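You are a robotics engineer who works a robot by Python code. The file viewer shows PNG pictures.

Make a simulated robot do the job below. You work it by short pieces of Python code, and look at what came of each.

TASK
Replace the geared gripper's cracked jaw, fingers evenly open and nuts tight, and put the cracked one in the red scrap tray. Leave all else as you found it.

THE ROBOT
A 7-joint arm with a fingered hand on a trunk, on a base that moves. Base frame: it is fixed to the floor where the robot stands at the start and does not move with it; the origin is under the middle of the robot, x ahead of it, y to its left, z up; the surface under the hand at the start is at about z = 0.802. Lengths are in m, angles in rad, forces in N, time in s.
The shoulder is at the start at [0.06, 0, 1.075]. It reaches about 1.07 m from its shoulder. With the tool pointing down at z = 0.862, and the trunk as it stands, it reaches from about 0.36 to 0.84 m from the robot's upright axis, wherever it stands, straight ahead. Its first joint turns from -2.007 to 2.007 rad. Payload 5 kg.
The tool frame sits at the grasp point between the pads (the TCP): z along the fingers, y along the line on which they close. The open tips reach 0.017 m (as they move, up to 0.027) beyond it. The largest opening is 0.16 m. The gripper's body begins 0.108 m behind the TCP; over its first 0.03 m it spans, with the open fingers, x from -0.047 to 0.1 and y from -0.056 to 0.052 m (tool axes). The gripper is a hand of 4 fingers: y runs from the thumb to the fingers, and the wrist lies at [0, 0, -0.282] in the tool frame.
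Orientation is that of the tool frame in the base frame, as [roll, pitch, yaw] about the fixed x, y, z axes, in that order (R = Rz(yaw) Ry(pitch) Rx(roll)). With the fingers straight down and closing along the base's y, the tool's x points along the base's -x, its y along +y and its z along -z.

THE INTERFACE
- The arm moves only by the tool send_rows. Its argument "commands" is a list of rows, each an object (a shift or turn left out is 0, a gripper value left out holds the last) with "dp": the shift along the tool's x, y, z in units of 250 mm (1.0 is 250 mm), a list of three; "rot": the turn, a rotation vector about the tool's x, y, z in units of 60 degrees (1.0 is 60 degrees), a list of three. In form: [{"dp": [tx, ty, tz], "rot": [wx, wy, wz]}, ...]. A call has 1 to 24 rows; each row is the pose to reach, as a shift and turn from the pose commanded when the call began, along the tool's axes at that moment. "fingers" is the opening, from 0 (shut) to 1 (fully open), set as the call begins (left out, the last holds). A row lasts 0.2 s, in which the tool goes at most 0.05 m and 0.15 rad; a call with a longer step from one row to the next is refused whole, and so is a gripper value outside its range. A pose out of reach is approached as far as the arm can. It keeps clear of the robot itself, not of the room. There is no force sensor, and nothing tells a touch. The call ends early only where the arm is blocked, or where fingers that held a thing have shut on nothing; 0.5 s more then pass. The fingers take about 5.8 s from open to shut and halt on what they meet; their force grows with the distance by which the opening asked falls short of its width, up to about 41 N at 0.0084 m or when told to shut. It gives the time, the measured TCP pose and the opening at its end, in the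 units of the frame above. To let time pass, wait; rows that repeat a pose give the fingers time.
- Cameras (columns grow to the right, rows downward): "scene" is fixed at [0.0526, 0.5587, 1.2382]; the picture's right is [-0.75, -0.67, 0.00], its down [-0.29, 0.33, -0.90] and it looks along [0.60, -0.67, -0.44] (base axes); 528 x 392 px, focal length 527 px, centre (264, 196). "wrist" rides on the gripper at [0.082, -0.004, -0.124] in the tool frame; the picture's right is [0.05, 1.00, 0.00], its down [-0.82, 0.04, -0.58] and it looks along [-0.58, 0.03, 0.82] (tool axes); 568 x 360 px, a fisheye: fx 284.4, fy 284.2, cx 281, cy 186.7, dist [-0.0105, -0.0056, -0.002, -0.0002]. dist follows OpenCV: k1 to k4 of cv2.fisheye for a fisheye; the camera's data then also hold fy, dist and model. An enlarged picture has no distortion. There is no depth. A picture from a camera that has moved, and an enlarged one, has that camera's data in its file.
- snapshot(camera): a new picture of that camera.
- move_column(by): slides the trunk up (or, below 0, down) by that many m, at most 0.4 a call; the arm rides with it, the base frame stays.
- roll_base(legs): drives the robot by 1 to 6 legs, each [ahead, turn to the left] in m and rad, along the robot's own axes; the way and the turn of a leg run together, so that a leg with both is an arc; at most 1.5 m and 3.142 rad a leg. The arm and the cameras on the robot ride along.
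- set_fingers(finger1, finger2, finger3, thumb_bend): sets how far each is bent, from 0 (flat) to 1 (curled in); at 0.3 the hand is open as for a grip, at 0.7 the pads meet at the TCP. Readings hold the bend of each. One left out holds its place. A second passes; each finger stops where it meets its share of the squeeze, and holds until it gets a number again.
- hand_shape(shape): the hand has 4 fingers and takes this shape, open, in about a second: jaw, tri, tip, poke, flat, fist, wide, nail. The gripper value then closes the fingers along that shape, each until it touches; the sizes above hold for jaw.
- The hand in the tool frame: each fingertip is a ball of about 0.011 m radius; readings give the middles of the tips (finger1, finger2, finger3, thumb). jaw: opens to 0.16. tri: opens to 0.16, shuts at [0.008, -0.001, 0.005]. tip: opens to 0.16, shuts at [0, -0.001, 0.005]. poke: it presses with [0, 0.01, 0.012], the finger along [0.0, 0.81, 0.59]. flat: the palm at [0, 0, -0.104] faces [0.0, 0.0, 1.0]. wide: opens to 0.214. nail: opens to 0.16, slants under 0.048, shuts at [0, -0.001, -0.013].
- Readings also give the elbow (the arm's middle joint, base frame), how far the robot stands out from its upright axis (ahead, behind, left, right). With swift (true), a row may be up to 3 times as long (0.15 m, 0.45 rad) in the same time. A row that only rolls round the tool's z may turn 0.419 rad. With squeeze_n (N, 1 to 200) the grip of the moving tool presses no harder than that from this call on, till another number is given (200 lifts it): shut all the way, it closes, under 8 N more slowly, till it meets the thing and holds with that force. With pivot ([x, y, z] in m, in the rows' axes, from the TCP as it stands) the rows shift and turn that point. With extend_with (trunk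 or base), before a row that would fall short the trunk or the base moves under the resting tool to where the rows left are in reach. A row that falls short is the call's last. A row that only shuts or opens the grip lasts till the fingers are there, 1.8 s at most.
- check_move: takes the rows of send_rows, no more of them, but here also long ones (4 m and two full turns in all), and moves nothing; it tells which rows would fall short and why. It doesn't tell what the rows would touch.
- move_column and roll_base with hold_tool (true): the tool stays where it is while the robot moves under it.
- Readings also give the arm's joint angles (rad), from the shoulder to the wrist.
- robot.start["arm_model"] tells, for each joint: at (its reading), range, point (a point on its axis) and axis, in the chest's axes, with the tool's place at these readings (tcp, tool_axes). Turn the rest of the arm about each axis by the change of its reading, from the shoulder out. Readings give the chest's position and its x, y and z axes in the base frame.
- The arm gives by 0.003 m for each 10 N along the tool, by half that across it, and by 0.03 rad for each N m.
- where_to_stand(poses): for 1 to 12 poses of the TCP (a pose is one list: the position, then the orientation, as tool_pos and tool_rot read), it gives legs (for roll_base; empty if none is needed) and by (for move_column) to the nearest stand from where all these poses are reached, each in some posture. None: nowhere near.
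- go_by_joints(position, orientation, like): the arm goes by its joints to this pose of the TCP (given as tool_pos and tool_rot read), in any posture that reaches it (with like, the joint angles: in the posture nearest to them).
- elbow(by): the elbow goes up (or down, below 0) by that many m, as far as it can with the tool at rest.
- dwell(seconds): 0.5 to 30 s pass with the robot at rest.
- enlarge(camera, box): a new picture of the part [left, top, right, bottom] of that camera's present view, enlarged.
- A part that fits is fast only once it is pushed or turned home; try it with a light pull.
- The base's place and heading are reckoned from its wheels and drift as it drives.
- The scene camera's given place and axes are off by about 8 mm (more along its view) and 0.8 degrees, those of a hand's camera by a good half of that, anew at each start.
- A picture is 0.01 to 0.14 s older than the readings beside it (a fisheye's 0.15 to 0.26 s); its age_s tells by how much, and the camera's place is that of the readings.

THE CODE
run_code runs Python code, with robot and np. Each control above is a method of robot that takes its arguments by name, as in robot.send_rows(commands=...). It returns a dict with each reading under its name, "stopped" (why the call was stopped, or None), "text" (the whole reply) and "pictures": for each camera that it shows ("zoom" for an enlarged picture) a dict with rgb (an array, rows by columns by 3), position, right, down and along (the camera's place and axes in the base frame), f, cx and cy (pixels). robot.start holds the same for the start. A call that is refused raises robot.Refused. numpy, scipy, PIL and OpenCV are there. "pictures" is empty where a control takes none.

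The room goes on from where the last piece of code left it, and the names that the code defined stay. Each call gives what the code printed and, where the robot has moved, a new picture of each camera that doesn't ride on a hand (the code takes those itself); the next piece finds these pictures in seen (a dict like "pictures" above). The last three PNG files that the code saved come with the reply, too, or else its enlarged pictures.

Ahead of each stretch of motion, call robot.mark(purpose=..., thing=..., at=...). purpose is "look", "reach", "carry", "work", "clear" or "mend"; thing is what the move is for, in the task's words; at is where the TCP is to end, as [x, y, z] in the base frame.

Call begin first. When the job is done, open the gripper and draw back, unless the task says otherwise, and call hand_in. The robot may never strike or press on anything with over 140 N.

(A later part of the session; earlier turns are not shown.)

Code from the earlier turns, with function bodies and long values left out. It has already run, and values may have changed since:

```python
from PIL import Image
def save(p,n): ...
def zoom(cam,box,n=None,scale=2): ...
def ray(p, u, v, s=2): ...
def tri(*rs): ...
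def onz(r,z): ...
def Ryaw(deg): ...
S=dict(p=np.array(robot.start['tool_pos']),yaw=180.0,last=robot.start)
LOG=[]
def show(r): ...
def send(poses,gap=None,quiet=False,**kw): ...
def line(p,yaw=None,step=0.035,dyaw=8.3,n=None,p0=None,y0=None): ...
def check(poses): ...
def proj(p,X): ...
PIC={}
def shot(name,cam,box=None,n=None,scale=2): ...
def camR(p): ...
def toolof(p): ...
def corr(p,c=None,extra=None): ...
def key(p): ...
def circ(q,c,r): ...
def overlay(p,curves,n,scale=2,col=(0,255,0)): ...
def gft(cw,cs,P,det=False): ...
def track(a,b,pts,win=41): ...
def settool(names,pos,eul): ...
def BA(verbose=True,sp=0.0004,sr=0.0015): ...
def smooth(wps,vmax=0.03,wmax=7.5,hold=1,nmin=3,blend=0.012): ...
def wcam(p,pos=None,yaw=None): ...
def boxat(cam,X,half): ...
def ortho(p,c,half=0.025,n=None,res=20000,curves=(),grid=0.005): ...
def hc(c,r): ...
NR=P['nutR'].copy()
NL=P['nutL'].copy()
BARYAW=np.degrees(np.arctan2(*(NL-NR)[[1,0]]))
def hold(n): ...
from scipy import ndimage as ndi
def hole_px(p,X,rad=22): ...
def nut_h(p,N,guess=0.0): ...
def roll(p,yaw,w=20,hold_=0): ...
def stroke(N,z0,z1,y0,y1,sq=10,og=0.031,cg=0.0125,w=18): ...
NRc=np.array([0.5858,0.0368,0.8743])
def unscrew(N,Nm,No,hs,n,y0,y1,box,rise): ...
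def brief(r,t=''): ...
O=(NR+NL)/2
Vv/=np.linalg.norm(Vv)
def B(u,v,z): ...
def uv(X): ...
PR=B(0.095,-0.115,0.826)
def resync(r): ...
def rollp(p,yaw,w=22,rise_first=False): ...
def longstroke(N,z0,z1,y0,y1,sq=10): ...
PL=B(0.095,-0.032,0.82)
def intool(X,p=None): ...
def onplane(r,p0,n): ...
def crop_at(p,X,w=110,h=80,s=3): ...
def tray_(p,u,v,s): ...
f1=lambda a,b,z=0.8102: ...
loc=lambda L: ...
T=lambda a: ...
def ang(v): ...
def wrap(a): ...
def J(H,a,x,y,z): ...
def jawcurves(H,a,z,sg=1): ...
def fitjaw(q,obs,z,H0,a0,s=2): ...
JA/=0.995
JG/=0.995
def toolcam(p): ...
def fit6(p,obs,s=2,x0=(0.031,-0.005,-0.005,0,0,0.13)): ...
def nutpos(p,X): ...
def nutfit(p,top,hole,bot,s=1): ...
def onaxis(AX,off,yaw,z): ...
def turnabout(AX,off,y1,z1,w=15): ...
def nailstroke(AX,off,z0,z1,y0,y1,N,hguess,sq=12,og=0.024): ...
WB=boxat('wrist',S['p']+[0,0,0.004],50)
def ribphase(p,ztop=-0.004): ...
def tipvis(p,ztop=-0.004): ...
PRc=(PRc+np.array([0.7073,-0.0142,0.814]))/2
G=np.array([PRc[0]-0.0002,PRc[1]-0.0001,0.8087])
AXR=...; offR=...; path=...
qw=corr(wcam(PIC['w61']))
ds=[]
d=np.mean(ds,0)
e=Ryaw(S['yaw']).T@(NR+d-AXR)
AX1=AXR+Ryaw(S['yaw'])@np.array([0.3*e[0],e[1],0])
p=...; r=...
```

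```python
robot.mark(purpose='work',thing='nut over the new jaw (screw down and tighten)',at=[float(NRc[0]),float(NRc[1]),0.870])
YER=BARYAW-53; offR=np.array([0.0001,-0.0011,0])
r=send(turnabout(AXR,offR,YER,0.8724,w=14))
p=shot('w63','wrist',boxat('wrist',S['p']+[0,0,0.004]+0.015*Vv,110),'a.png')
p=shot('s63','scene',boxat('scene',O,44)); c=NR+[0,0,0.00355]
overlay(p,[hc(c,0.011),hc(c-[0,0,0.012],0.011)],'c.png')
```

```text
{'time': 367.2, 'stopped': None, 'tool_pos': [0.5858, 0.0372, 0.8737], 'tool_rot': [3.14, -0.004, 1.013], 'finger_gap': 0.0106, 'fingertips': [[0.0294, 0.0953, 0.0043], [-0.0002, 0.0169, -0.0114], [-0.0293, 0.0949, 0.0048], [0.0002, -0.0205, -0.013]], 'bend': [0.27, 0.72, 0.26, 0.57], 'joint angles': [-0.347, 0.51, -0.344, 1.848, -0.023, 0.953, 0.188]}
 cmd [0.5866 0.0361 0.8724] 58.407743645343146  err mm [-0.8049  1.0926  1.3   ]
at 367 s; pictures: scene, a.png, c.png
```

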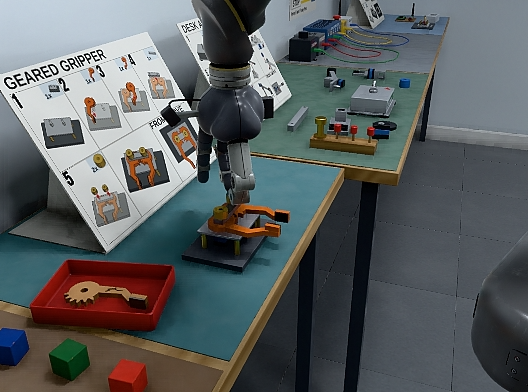

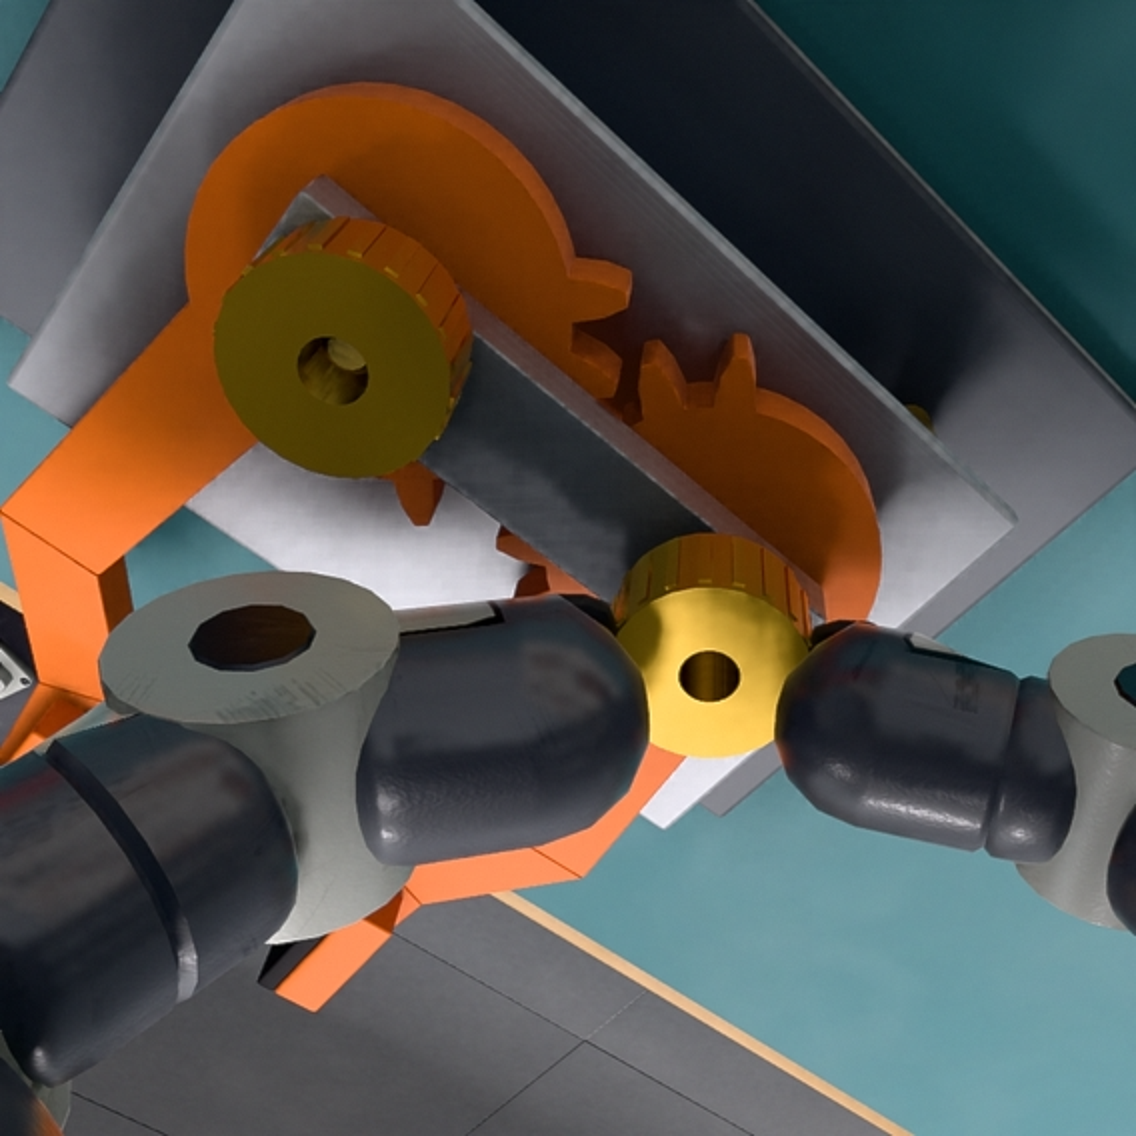

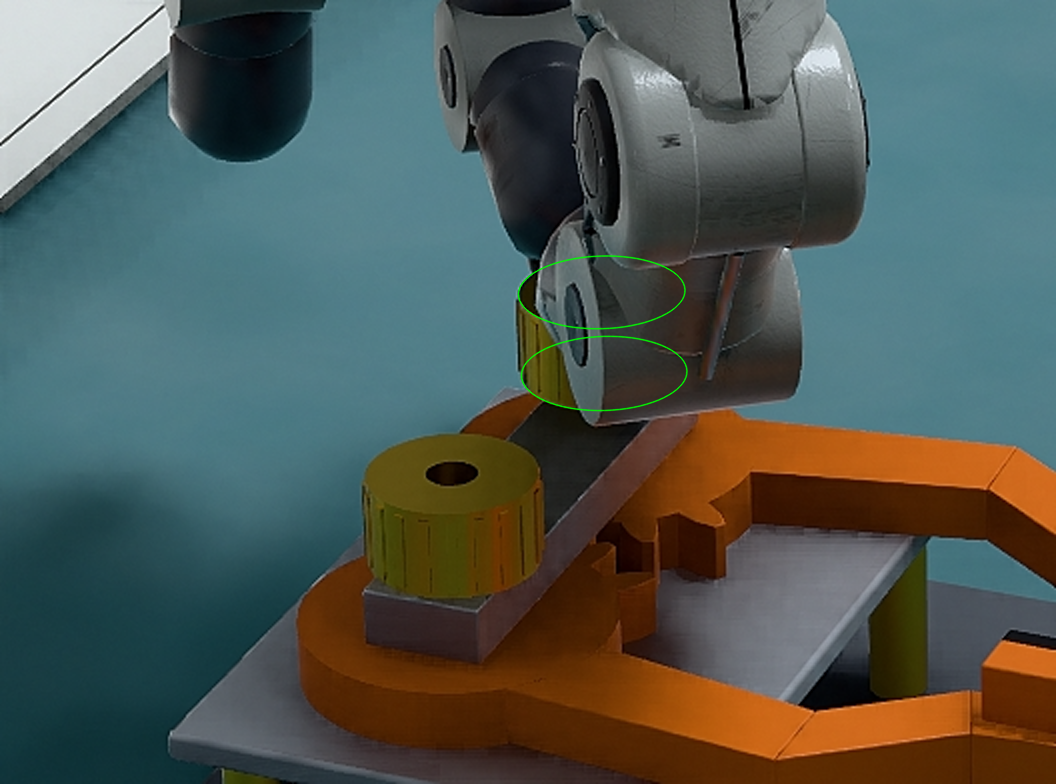

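```python
def rim_h(p,N,guess):
    q=corr(p); im=p['rgb'].astype(np.float32); g=(im[:,:,0]+im[:,:,1])/2-im[:,:,2]
    a0=ang(q['position']-N); t=np.radians(a0-np.arange(30,52,1.0)); hs=guess+np.arange(-0.0015,0.0015,0.00002); v=[]
    for hh in hs:
        u=proj(q,np.c_[N[0]+0.011*np.cos(t),N[1]+0.011*np.sin(t),np.full(len(t),N[2]-0.012+hh)]); v.append(ndi.map_coordinates(g,u.T[::-1],order=1).mean())
    v=np.array(v); m=(v[:25].mean()+v[-25:].mean())/2; return round(float(hs[np.argmax(v>m)]*1000),2)
print('now',rim_h(PIC['s63'],NR,0.0035),'start',rim_h(PIC['zA'],NR,0),rim_h(PIC['s4'],NR,0))
Y0R=BARYAW+116; YER=BARYAW-54; offR=np.array([0,-0.0007,0])
def chk(r):
    if r['stopped']: brief(r); raise RuntimeError('stopped')
    return r
def windback(z0,y0):
    chk(send([(S['p']+[0,0,0.0005],S['yaw'])]*3,gap=0.024,quiet=True))
    path=turnabout(AXR,offR,y0,z0,w=22); n=len(path)
    lift=max(0,0.873-z0)
    path=[(pp+[0,0,lift*(1 if 0<i<n-2 else 0.5 if i in(0,n-2) else 0)],y) for i,(pp,y) in enumerate(path)]
    chk(send(path,quiet=True))
def strokeR(h):
    z0=max(0.8702,0.8743+h-0.0047); windback(z0,Y0R)
    chk(send(hold(1),gap=0,squeeze_n=12,quiet=True))
    r=chk(send(turnabout(AXR,offR,YER,max(0.870,z0-0.0005),w=19),quiet=True)); brief(r,'turn')
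    p=shot('s64','scene',boxat('scene',O,44)); print('   height',rim_h(p,NR,h-0.00047),'L',nut_h(p,NL,0)); return r,p
h=0.00355
for k in range(4):
    r,p=strokeR(h); h-=0.000472
    if r['finger_gap']<0.0085: break
c=NR+[0,0,h]; overlay(p,[hc(c,0.011),hc(c-[0,0,0.012],0.011)]+jawcurves(NL,BARYAW-90-1.4,0.8539,-1)[:1]+jawcurves(NR,BARYAW-90+1.4,0.8539,1)[:1],'c.png')
p=shot('w64','wrist',WB,'a.png',scale=1)
```

```text
now 3.5 start 0.06 0.0
turn 375.2 None gap 0.0117 err [0.4 0.2 0.3] dyaw -0.34 tips [0.0002, 0.0159, -0.0109] [0.0008, -0.0205, -0.014] j7 0.195
   height 3.02 L (np.float64(-0.04), 0.02, 249)
turn 383.5 None gap 0.0121 err [2.1 0.6 1.1] dyaw -0.28 tips [-0.0001, 0.0156, -0.011] [-0.0002, -0.0211, -0.0135] j7 0.209
   height 2.55 L (np.float64(-0.04), 0.01, 250)
turn 391.6 None gap 0.0128 err [1.  1.3 0.8] dyaw -0.23 tips [-0.0006, 0.0169, -0.0127] [-0.0004, -0.0214, -0.0143] j7 0.208
   height 2.1 L (np.float64(-0.03), 0.01, 251)
turn 399.7 None gap 0.0111 err [0.5 0.6 0.1] dyaw -0.57 tips [0.0008, 0.0154, -0.0115] [0.0004, -0.0195, -0.0137] j7 0.206
   height 1.66 L (np.float64(-0.03), 0.01, 251)
at 400 s; pictures: scene, c.png, a.png
```

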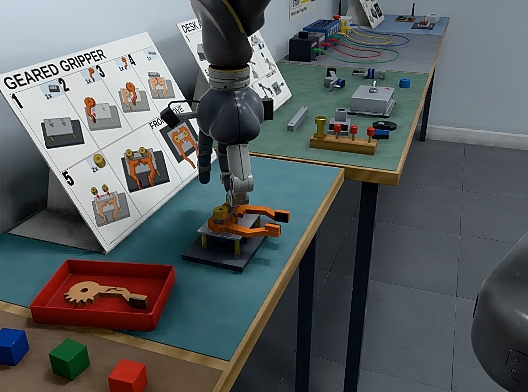

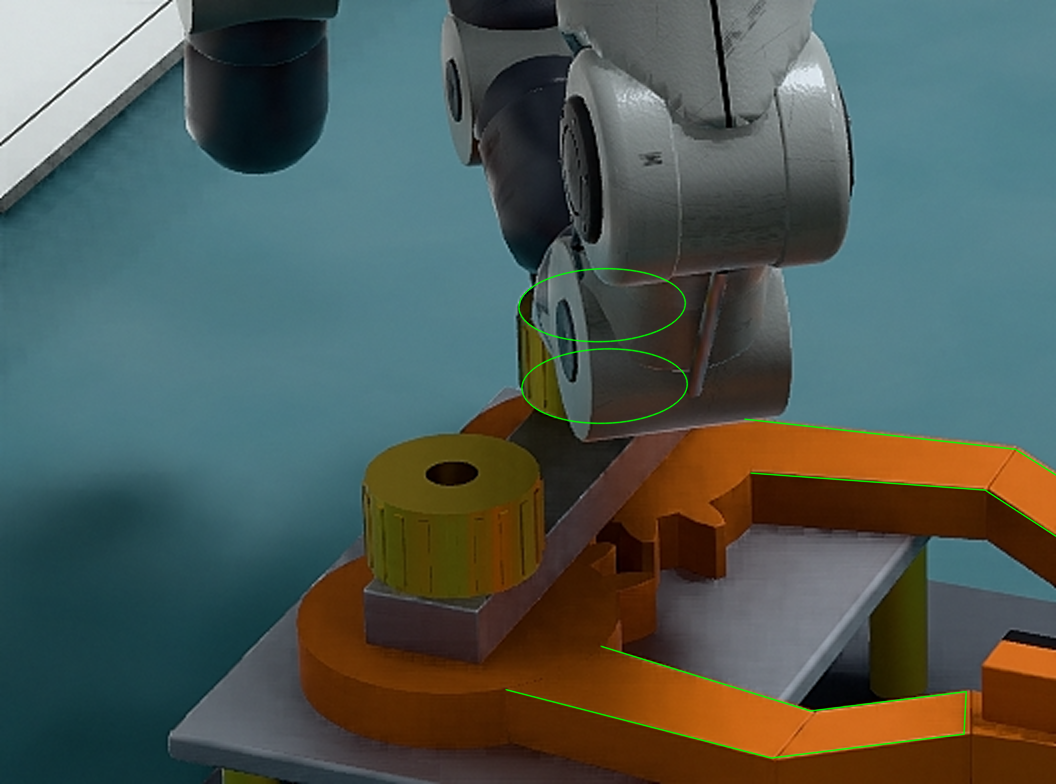

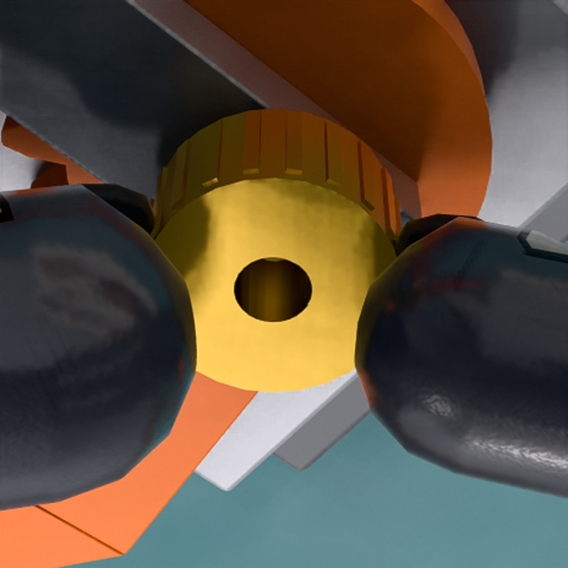

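```python
for k in range(3):
    r,p=strokeR(h); h-=0.000472
    if r['finger_gap']<0.0085: break
c=NR+[0,0,h]; overlay(p,[hc(c,0.011),hc(c-[0,0,0.012],0.011)]+jawcurves(NL,BARYAW-90-1.4,0.8539,-1)[:1]+jawcurves(NR,BARYAW-90+1.4,0.8539,1)[:1],'c.png')
ims=[crop_at(PIC[k],NL-[0,0,0.008],60,55,4) for k in('s59','s63','s64')]; Image.fromarray(np.hstack(ims)).save('b.png')
p=shot('w65','wrist',WB,'a.png',scale=1)
```

```text
turn 407.9 None gap 0.0113 err [0.5 1.6 1.5] dyaw -0.17 tips [-0.0008, 0.0164, -0.0115] [0.0006, -0.0205, -0.015] j7 0.197
   height 1.17 L (np.float64(-0.03), 0.0, 250)
turn 416.2 None gap 0.0132 err [0.8 1.3 0.8] dyaw -0.28 tips [0.0002, 0.0177, -0.0119] [0.0002, -0.0201, -0.0143] j7 0.206
   height 0.7 L (np.float64(-0.03), -0.01, 251)
turn 424.1 None gap 0.0124 err [ 0.8  1.3 -0.2] dyaw -0.17 tips [-0.0005, 0.0163, -0.0109] [0.0002, -0.0204, -0.0138] j7 0.204
   height 0.23 L (np.float64(-0.03), -0.01, 251)
at 424 s; pictures: scene, c.png, b.png, a.png
```

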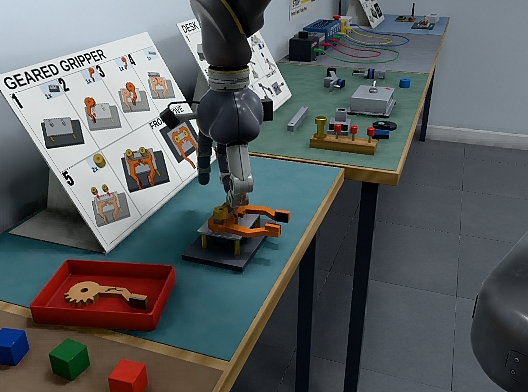

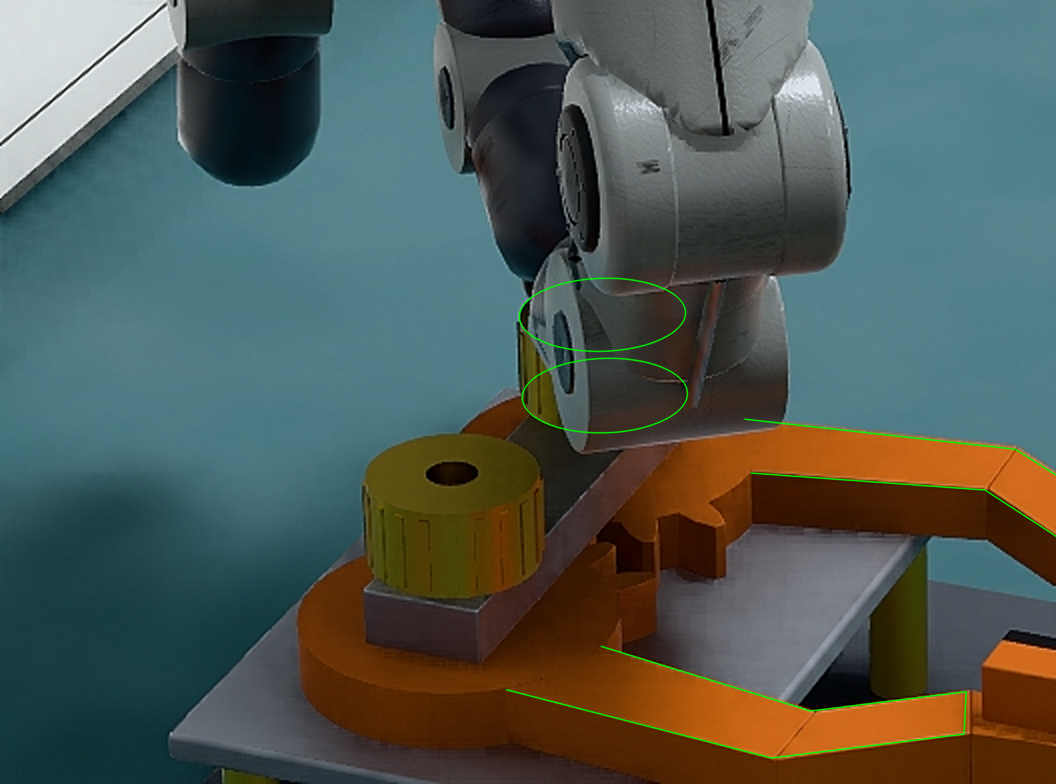

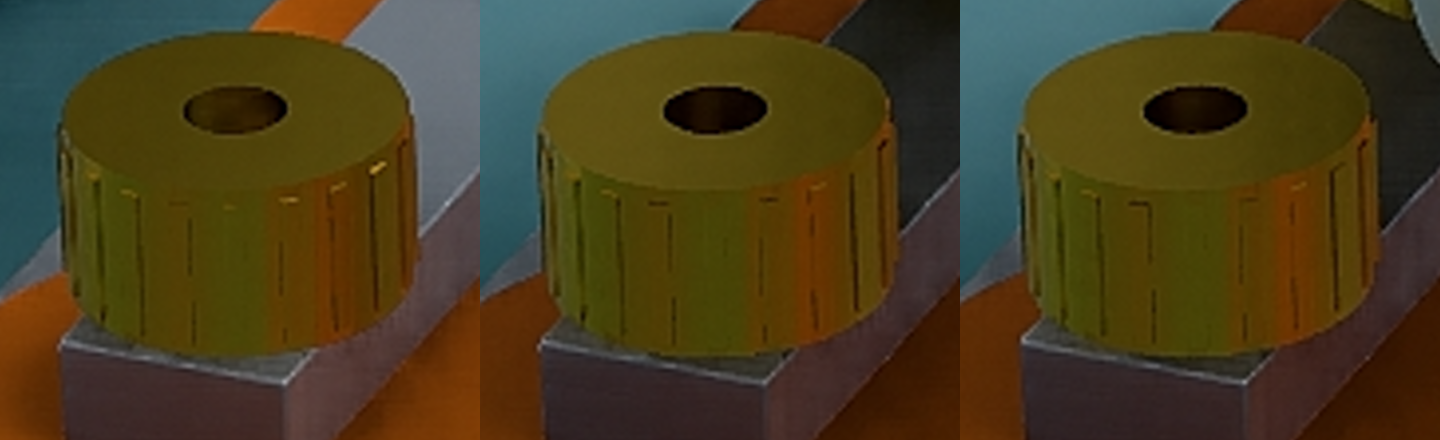

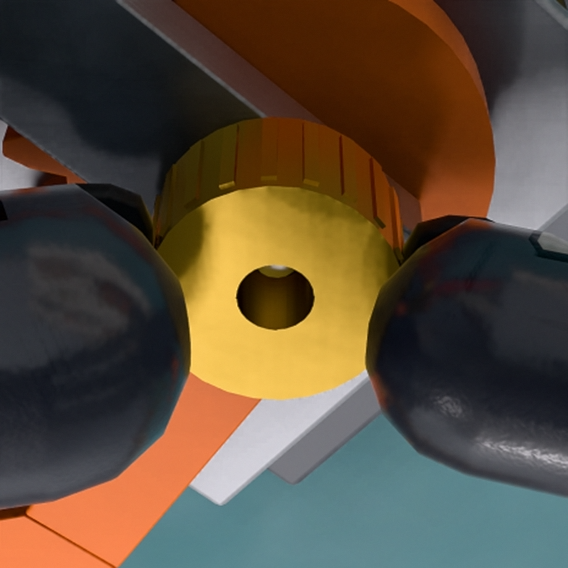

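```python
print(S, AXR, offR, Y0R, YER)
p=shot('s','scene',boxat('scene',O,44))
print(nut_h(p,NR,0.0), nut_h(p,NL,0.0))
pw=shot('x','wrist',WB)
print(ribphase(pw))
```

```text
{'p': array([0.5863, 0.0364, 0.87  ]), 'yaw': 57.407743645343146, 'last': {'stopped': None, 'text': "time: 424.1\ntool_pos: [0.5871, 0.0377, 0.8698]\ntool_rot: [3.141, -0.005, 0.999]\nfinger_gap: 0.0124\nshape: nail\nbend: [0.27, 0.72, 0.25, 0.57]\nfingertips: [[0.0302, 0.0947, 0.0041], [-0.0005, 0.0163, -0.0109], [-0.03, 0.0965, 0.0039], [0.0002, -0.0204, -0.0138]]\njoint angles: [-0.342, 0.515, -0.339, 1.848, -0.021, 0.951, 0.204]\nelbow: [0.2731, 0.0645, 1.3931]\njoints allow a turn about the tool's z of: [4.538, -3.84]\ntrunk travel left (down, up): [-0.684, 0.306]\nrobot x, y, heading: [0.0007, -0.0014, 0.001]\nstands out: [0.699, 0.302, 0.345, 0.345]\nchest position: [0.0011, 0.0005, 1.075]\nchest axes: [[1.0, 0.0, -0.0005], [0.0, 1.0, -0.0004], [0.0005, 0.0004, 1.0]]", 'time': 424.1, 'tool_pos': [0.5871, 0.0377, 0.8698], 'tool_rot': [3.141, -0.005, 0.999], 'finger_gap': 0.0124, 'shape': 'nail', 'bend': [0.27, 0.72, 0.25, 0.57], 'fingertips': [[0.0302, 0.0947, 0.0041], [-0.0005, 0.0163, -0.0109], [-0.03, 0.0965, 0.0039], [0.0002, -0.0204, -0.0138]], 'joint angles': [-0.342, 0.515, -0.339, 1.848, -0.021, 0.951, 0.204], 'elbow': [0.2731, 0.0645, 1.3931], "joints allow a turn about the tool's z of": [4.538, -3.84], 'trunk travel left (down, up)': [-0.684, 0.306], 'robot x, y, heading': [0.0007, -0.0014, 0.001], 'stands out': [0.699, 0.302, 0.345, 0.345], 'chest position': [0.0011, 0.0005, 1.075], 'chest axes': [[1.0, 0.0, -0.0005], [0.0, 1.0, -0.0004], [0.0005, 0.0004, 1.0]], 'pictures': {}}} [0.5857 0.0368 0.    ] [ 0.     -0.0007  0.    ] 227.40774364534315 57.40774364534316
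(np.float64(-2.32), 1.19, 54) (np.float64(-0.03), -0.01, 251)
(-5.4, array([-1.23, -0.58]))
at 424 s; pictures: 493_zoom.png, 494_zoom.png
```

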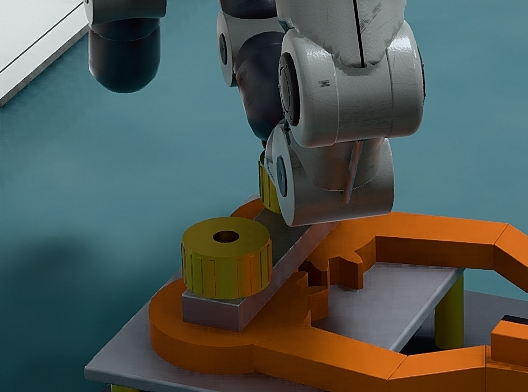

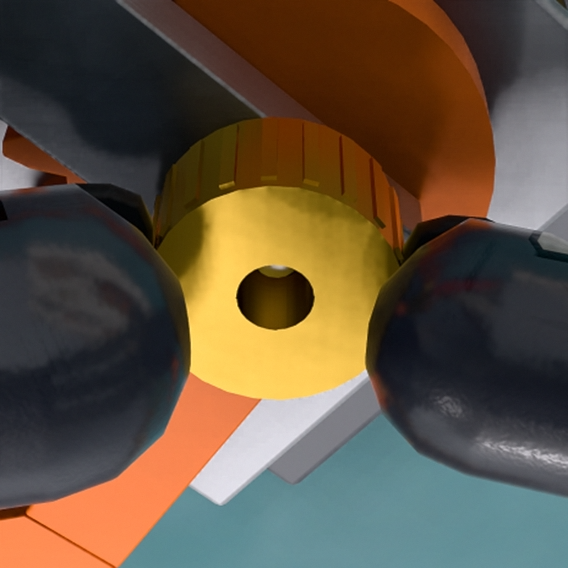

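```python
robot.mark(purpose='work',thing='nut over the new jaw (tighten)',at=[0.5863,0.0364,0.870])
windback(0.8702,Y0R)
r=chk(send(hold(1),gap=0,squeeze_n=25,quiet=True)); brief(r,'turn')
print('phase0',ribphase(shot('x0','wrist',WB)))
r=send(turnabout(AXR,offR,Y0R-110,0.870,w=17),quiet=True); brief(r,'turn')
print('phase1',ribphase(shot('x1','wrist',WB)))
p=shot('s','scene',boxat('scene',O,44))
print(rim_h(p,NR,0.0), nut_h(p,NR,0.0), nut_h(p,NL,0.0))
```

```text
turn 429.5 None gap 0.0129 err [-0.1  1.1  0. ] dyaw -0.05 tips [0.0001, 0.0169, -0.0118] [0.0006, -0.0201, -0.014] j7 -2.414
phase0 (2.6, array([-1.26, -0.49]))
turn 431.7 None gap 0.0103 err [0.3 2.  0.7] dyaw -0.01 tips [-0.0002, 0.0163, -0.0111] [0.0002, -0.0184, -0.0134] j7 -0.707
phase1 (-2.5, array([-0.93, -0.38]))
0.04 (np.float64(-0.02), -0.03, 207) (np.float64(-0.11), -0.0, 247)
at 432 s; pictures: scene, 498_zoom.png, 500_zoom.png, 501_zoom.png
```

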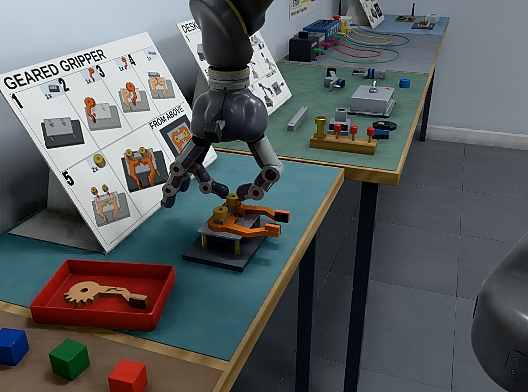

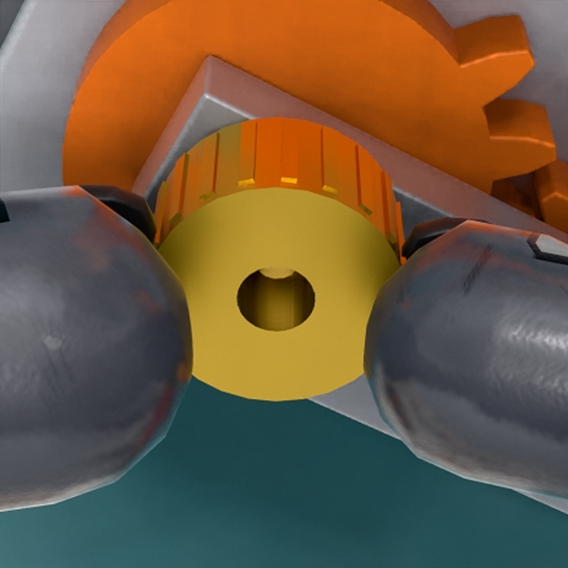

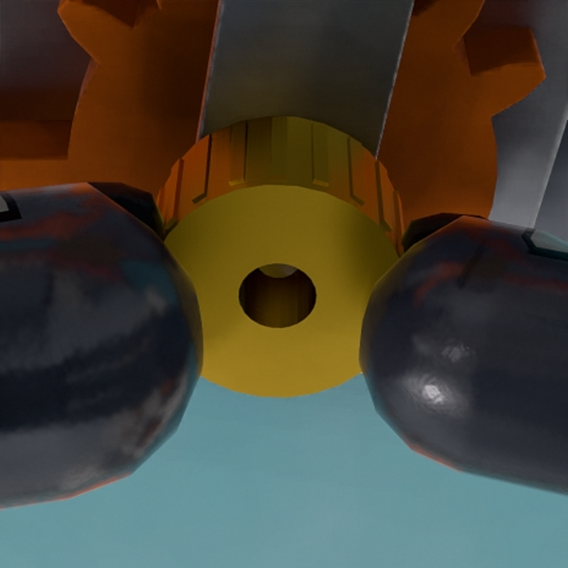

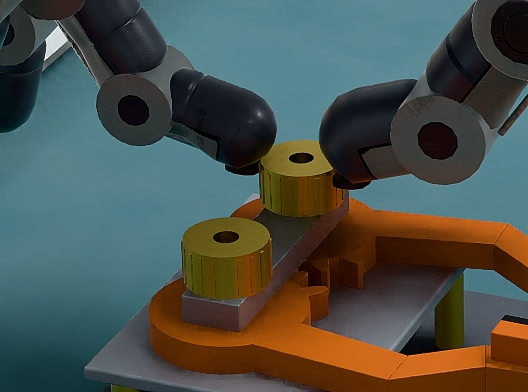

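```python
r=send(turnabout(AXR,offR,YER+3,0.870,w=9),quiet=True); brief(r,'turn')
print('phase2',ribphase(shot('x2','wrist',WB)))
p=shot('s','scene',boxat('scene',O,44))
print(rim_h(p,NR,0.0), nut_h(p,NL,0.0))
```

```text
turn 433.6 None gap 0.0099 err [0.6 0.8 1.4] dyaw 0.5 tips [-0.0002, 0.0163, -0.0111] [-0.0002, -0.0197, -0.0129] j7 0.14
phase2 (-6.0, array([-0.36, -0.53]))
0.04 (np.float64(-0.11), -0.02, 247)
at 434 s; pictures: scene, 504_zoom.png, 505_zoom.png
```

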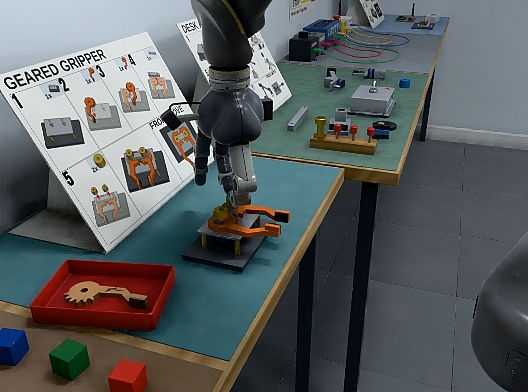

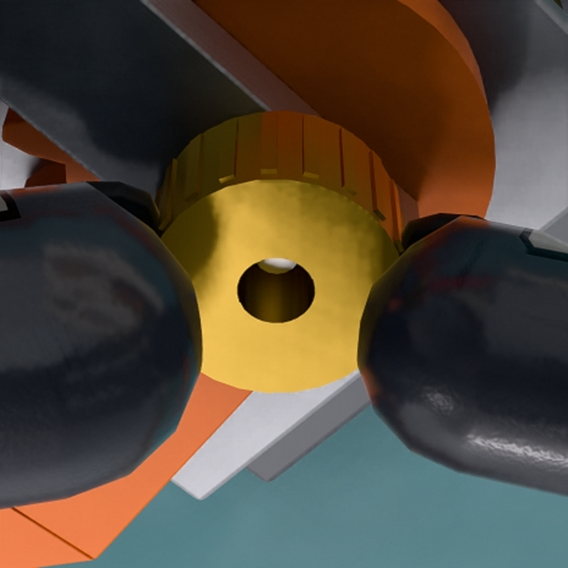

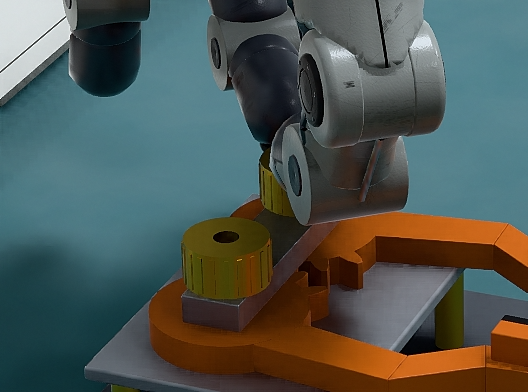

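```python
for i,(pp,y,r) in enumerate(LOG):
    if r['finger_gap']<0.016 and pp[2]<0.88 and r.get('shape')=='nail' and (np.linalg.norm(pp[:2]-NL[:2])<0.004 or np.linalg.norm(pp[:2]-NR[:2])<0.004):
        print(i,'L' if pp[1]>0.06 else 'R',r['time'],round(y,1),round(pp[2],4),'gap',r['finger_gap'],'dyaw',round((np.degrees(r['tool_rot'][2])-y+180)%360-180,2),r['fingertips'][1],r['fingertips'][3])
```

```text
147 L 289.9 254.4 0.8795 gap 0.0113 dyaw -0.4 [0.0003, 0.0156, -0.0123] [0.0005, -0.0204, -0.0142]
148 L 291.8 254.4 0.8722 gap 0.011 dyaw 0.11 [-0.0003, 0.0147, -0.0108] [0.0004, -0.0204, -0.0138]
149 L 295.9 1.4 0.8724 gap 0.0111 dyaw -0.09 [-0.0003, 0.0147, -0.0108] [0.0004, -0.0204, -0.0138]
152 L 302.0 254.4 0.8729 gap 0.013 dyaw 0.23 [0.0007, 0.0173, -0.0118] [-0.0001, -0.0214, -0.0139]
153 L 305.4 1.4 0.8722 gap 0.0123 dyaw -0.26 [0.0006, 0.0161, -0.0109] [-0.0001, -0.0214, -0.0139]
156 L 311.7 254.4 0.8722 gap 0.013 dyaw 0.11 [0.0004, 0.0161, -0.0116] [0.0001, -0.0209, -0.0134]
157 L 315.1 1.4 0.8715 gap 0.0121 dyaw -0.38 [-0.0003, 0.0154, -0.0108] [0.0001, -0.0209, -0.0134]
160 L 321.6 254.4 0.8715 gap 0.0126 dyaw 0.17 [0.0, 0.0161, -0.0114] [0.0001, -0.0215, -0.0137]
161 L 325.0 1.4 0.8708 gap 0.0113 dyaw -0.43 [0.0, 0.0161, -0.0114] [0.0001, -0.0215, -0.0137]
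164 L 331.4 254.4 0.8708 gap 0.014 dyaw -0.06 [0.0002, 0.0167, -0.012] [-0.0006, -0.0194, -0.0135]
165 L 334.8 1.4 0.8703 gap 0.0129 dyaw -0.03 [0.0002, 0.0158, -0.0106] [-0.0006, -0.0194, -0.0135]
168 L 341.2 254.4 0.87 gap 0.0126 dyaw 0.17 [0.0002, 0.0154, -0.0119] [-0.0001, -0.0203, -0.0143]
169 L 343.9 99.4 0.87 gap 0.01 dyaw -0.29 [0.0005, 0.0155, -0.0113] [-0.0001, -0.0203, -0.0143]
170 L 345.4 69.4 0.87 gap 0.0094 dyaw -0.31 [0.0005, 0.0155, -0.0113] [0.0003, -0.02, -0.0132]
171 L 346.1 57.4 0.87 gap 0.0093 dyaw -0.11 [0.0005, 0.0155, -0.0113] [0.0003, -0.02, -0.0132]
172 L 346.8 45.4 0.87 gap 0.0093 dyaw -0.09 [0.0005, 0.0155, -0.0113] [0.0003, -0.02, -0.0132]
173 L 347.5 33.4 0.87 gap 0.0093 dyaw 0.22 [0.0005, 0.0155, -0.0113] [0.0003, -0.02, -0.0132]
174 L 348.2 21.4 0.87 gap 0.0093 dyaw 0.36 [0.0005, 0.0155, -0.0113] [0.0003, -0.02, -0.0132]
175 L 349.1 1.4 0.87 gap 0.0094 dyaw 0.54 [0.0005, 0.0155, -0.0113] [0.0003, -0.02, -0.0132]
181 R 362.4 222.4 0.8795 gap 0.0108 dyaw -0.09 [0.0006, 0.015, -0.0115] [0.0002, -0.0205, -0.013]
182 R 364.1 222.4 0.8728 gap 0.0109 dyaw -0.2 [-0.0002, 0.016, -0.0113] [0.0002, -0.0205, -0.013]
183 R 367.2 58.4 0.8724 gap 0.0106 dyaw -0.37 [-0.0002, 0.0169, -0.0114] [0.0002, -0.0205, -0.013]
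186 R 372.6 227.4 0.8732 gap 0.0137 dyaw 0.07 [0.0001, 0.0168, -0.0119] [0.0008, -0.0205, -0.014]
187 R 375.2 57.4 0.8726 gap 0.0117 dyaw -0.34 [0.0002, 0.0159, -0.0109] [0.0008, -0.0205, -0.014]
190 R 380.8 227.4 0.8727 gap 0.0131 dyaw 0.07 [0.0005, 0.0169, -0.0107] [-0.0002, -0.0211, -0.0135]
191 R 383.5 57.4 0.8722 gap 0.0121 dyaw -0.28 [-0.0001, 0.0156, -0.011] [-0.0002, -0.0211, -0.0135]
194 R 389.0 227.4 0.8722 gap 0.0133 dyaw 0.01 [-0.0006, 0.0169, -0.0127] [-0.0004, -0.0214, -0.0143]
195 R 391.6 57.4 0.8717 gap 0.0128 dyaw -0.23 [-0.0006, 0.0169, -0.0127] [-0.0004, -0.0214, -0.0143]
198 R 397.1 227.4 0.8717 gap 0.0121 dyaw -0.05 [-0.0003, 0.0157, -0.0119] [0.0004, -0.0195, -0.0137]
199 R 399.7 57.4 0.8712 gap 0.0111 dyaw -0.57 [0.0008, 0.0154, -0.0115] [0.0004, -0.0195, -0.0137]
202 R 405.3 227.4 0.8713 gap 0.0125 dyaw -0.1 [-0.0008, 0.0164, -0.0115] [-0.0001, -0.021, -0.0139]
203 R 407.9 57.4 0.8708 gap 0.0113 dyaw -0.17 [-0.0008, 0.0164, -0.0115] [0.0006, -0.0205, -0.015]
206 R 413.6 227.4 0.8708 gap 0.0139 dyaw 0.01 [0.0002, 0.0177, -0.0119] [0.0002, -0.0201, -0.0143]
207 R 416.2 57.4 0.8703 gap 0.0132 dyaw -0.28 [0.0002, 0.0177, -0.0119] [0.0002, -0.0201, -0.0143]
210 R 421.6 227.4 0.8703 gap 0.0148 dyaw -0.05 [0.0003, 0.0172, -0.0129] [-0.0003, -0.0217, -0.0143]
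211 R 424.1 57.4 0.87 gap 0.0124 dyaw -0.17 [-0.0005, 0.0163, -0.0109] [0.0002, -0.0204, -0.0138]
214 R 429.5 227.4 0.8702 gap 0.0129 dyaw -0.05 [0.0001, 0.0169, -0.0118] [0.0006, -0.0201, -0.014]
215 R 431.7 117.4 0.87 gap 0.0103 dyaw -0.01 [-0.0002, 0.0163, -0.0111] [0.0002, -0.0184, -0.0134]
216 R 433.6 60.4 0.87 gap 0.0099 dyaw 0.5 [-0.0002, 0.0163, -0.0111] [-0.0002, -0.0197, -0.0129]
at 434 s; pictures: none, as the robot has not moved
```

```python
end=np.array([0.52,0.01,1.00])
robot.mark(purpose='clear',thing='nut over the new jaw (let go, draw back)',at=end.tolist())
p0=S['p'].copy(); y0=S['yaw']
chk(send([(p0+[0,0,0.0005],y0)]*3,gap=0.025,quiet=True))
chk(send([(p0+[0,0,dz],y0) for dz in (0.005,0.014,0.028)],quiet=True))
path=[(np.array([p0[0]-0.002,p0[1]-0.001,0.918]),y0),
      (np.array([p0[0]-0.010,p0[1]-0.004,0.940]),y0),
      (np.array([p0[0]-0.024,p0[1]-0.010,0.962]),y0),
      (np.array([p0[0]-0.042,p0[1]-0.017,0.981]),y0),
      (np.array([p0[0]-0.057,p0[1]-0.023,0.994]),y0),
      (end,y0)]
r=send(path,gap=0.08,quiet=True); print(r['text'])
p=shot('s','scene',boxat('scene',O,44))
print('R',nut_h(p,NR,0.0),'L',nut_h(p,NL,0.0))
```

```text
time: 437.9
tool_pos: [0.5195, 0.0094, 1.0011]
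tool_rot: [3.137, -0.006, 1.059]
finger_gap: 0.0799
shape: nail
bend: [0.01, 0.5, 0.02, 0.5]
fingertips: [[0.0301, 0.1243, -0.0141], [0.0, 0.0503, 0.006], [-0.0303, 0.1245, -0.0158], [0.0002, -0.0531, 0.0044]]
joint angles: [-0.389, 0.173, -0.407, 1.953, -0.248, 1.204, 0.129]
elbow: [0.1594, 0.0256, 1.4503]
joints allow a turn about the tool's z of: [4.712, -3.142]
trunk travel left (down, up): [-0.684, 0.306]
robot x, y, heading: [0.0007, -0.0014, 0.001]
stands out: [0.661, 0.302, 0.345, 0.345]
chest position: [0.0006, -0.0012, 1.0754]
chest axes: [[1.0, 0.0, 0.0001], [0.0, 1.0, 0.0], [-0.0001, 0.0, 1.0]]
R (np.float64(-0.0), -0.03, 207) L (np.float64(-0.02), 0.02, 247)
at 438 s; pictures: scene, 510_zoom.png
```

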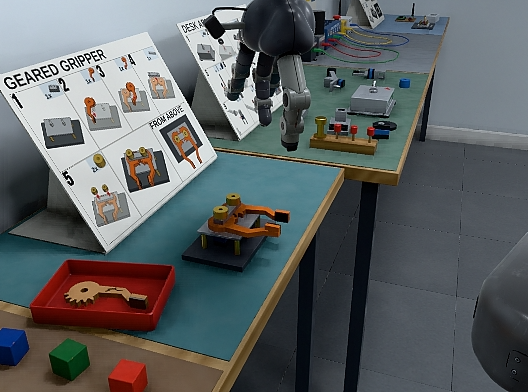

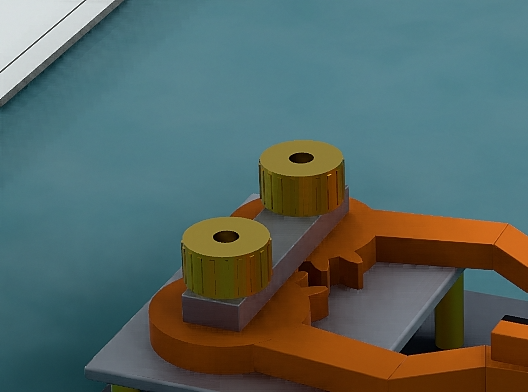

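```python
p=shot('f1','scene',[175,175,305,272])
overlay(p,jawcurves(NL,BARYAW-90-1.4,0.8539,-1)[:1]+jawcurves(NR,BARYAW-90+1.4,0.8539,1)[:1],'final_overlay.png')
from PIL import Image
pw=robot.snapshot(camera='wrist')['pictures']['wrist']
Image.fromarray(pw['rgb']).resize((1136,720),Image.LANCZOS).save('final_wrist.png')
pt=robot.enlarge(camera='scene',box=[20,235,190,361])['pictures']['zoom']
Image.fromarray(pt['rgb']).save('final_tray.png')
```

```text
at 438 s; pictures: final_overlay.png, final_wrist.png, final_tray.png
```

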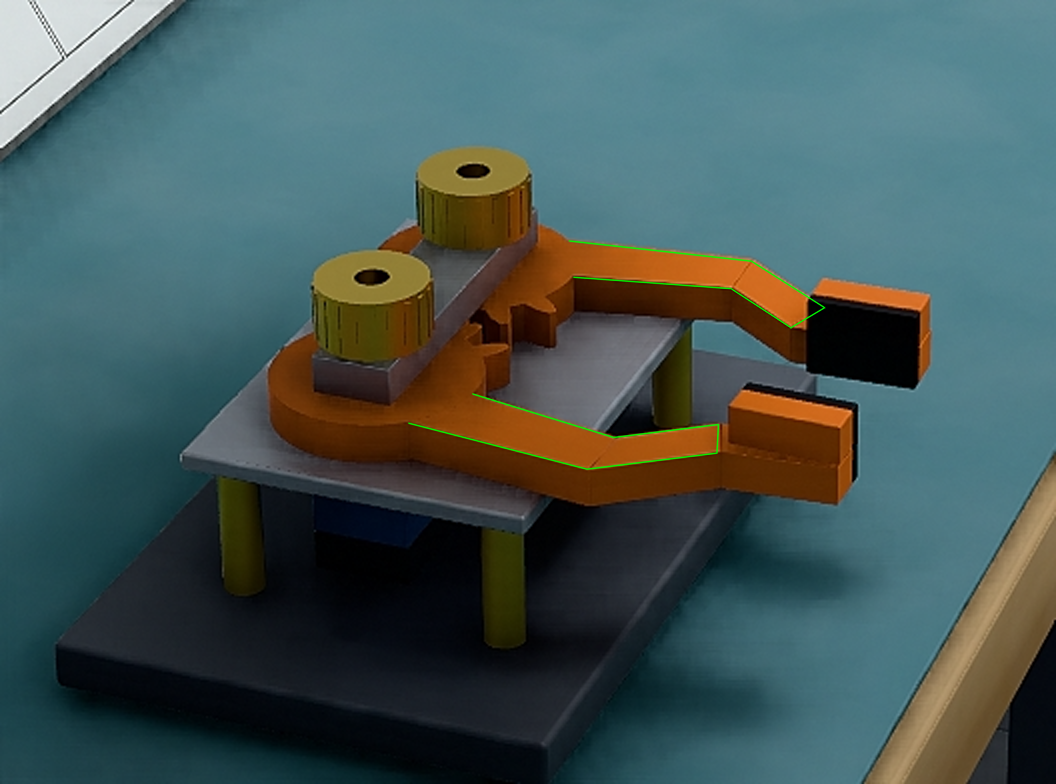

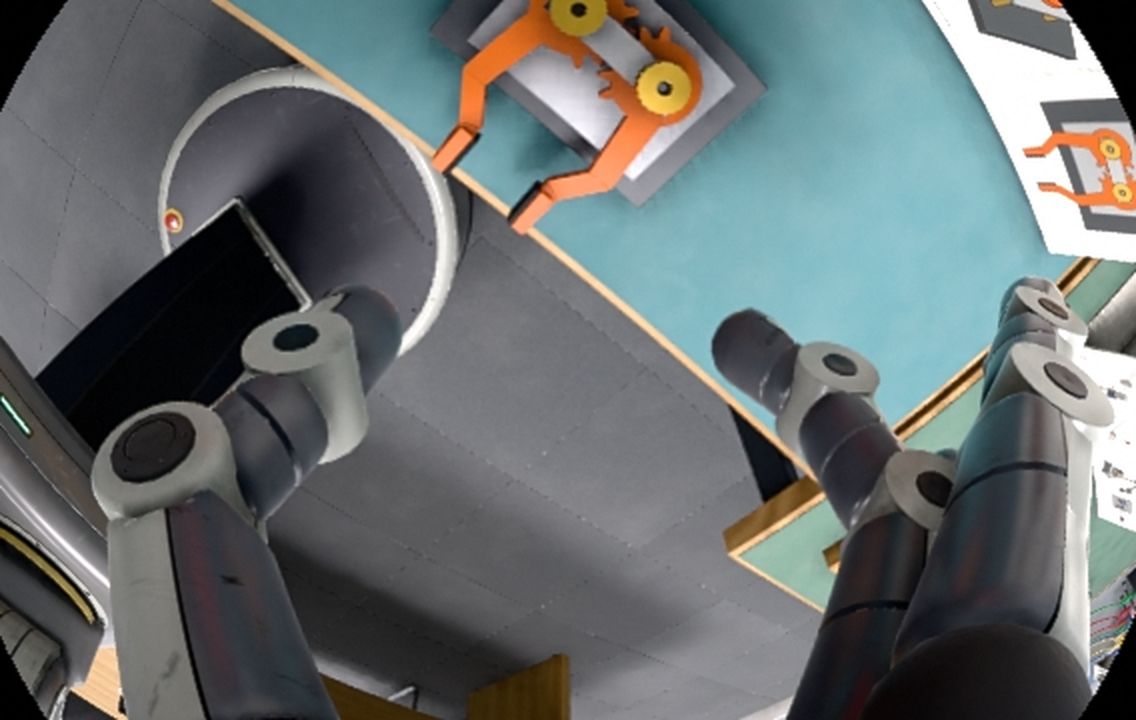

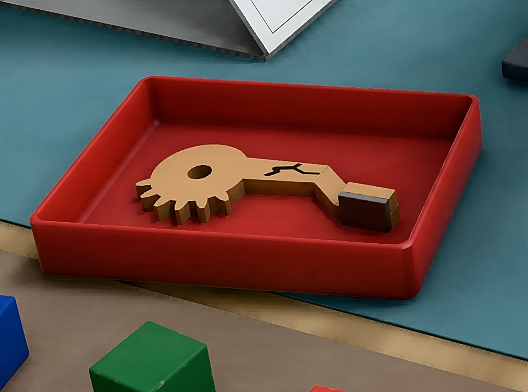

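Request:
hand_in()

```text
Handed in.
```

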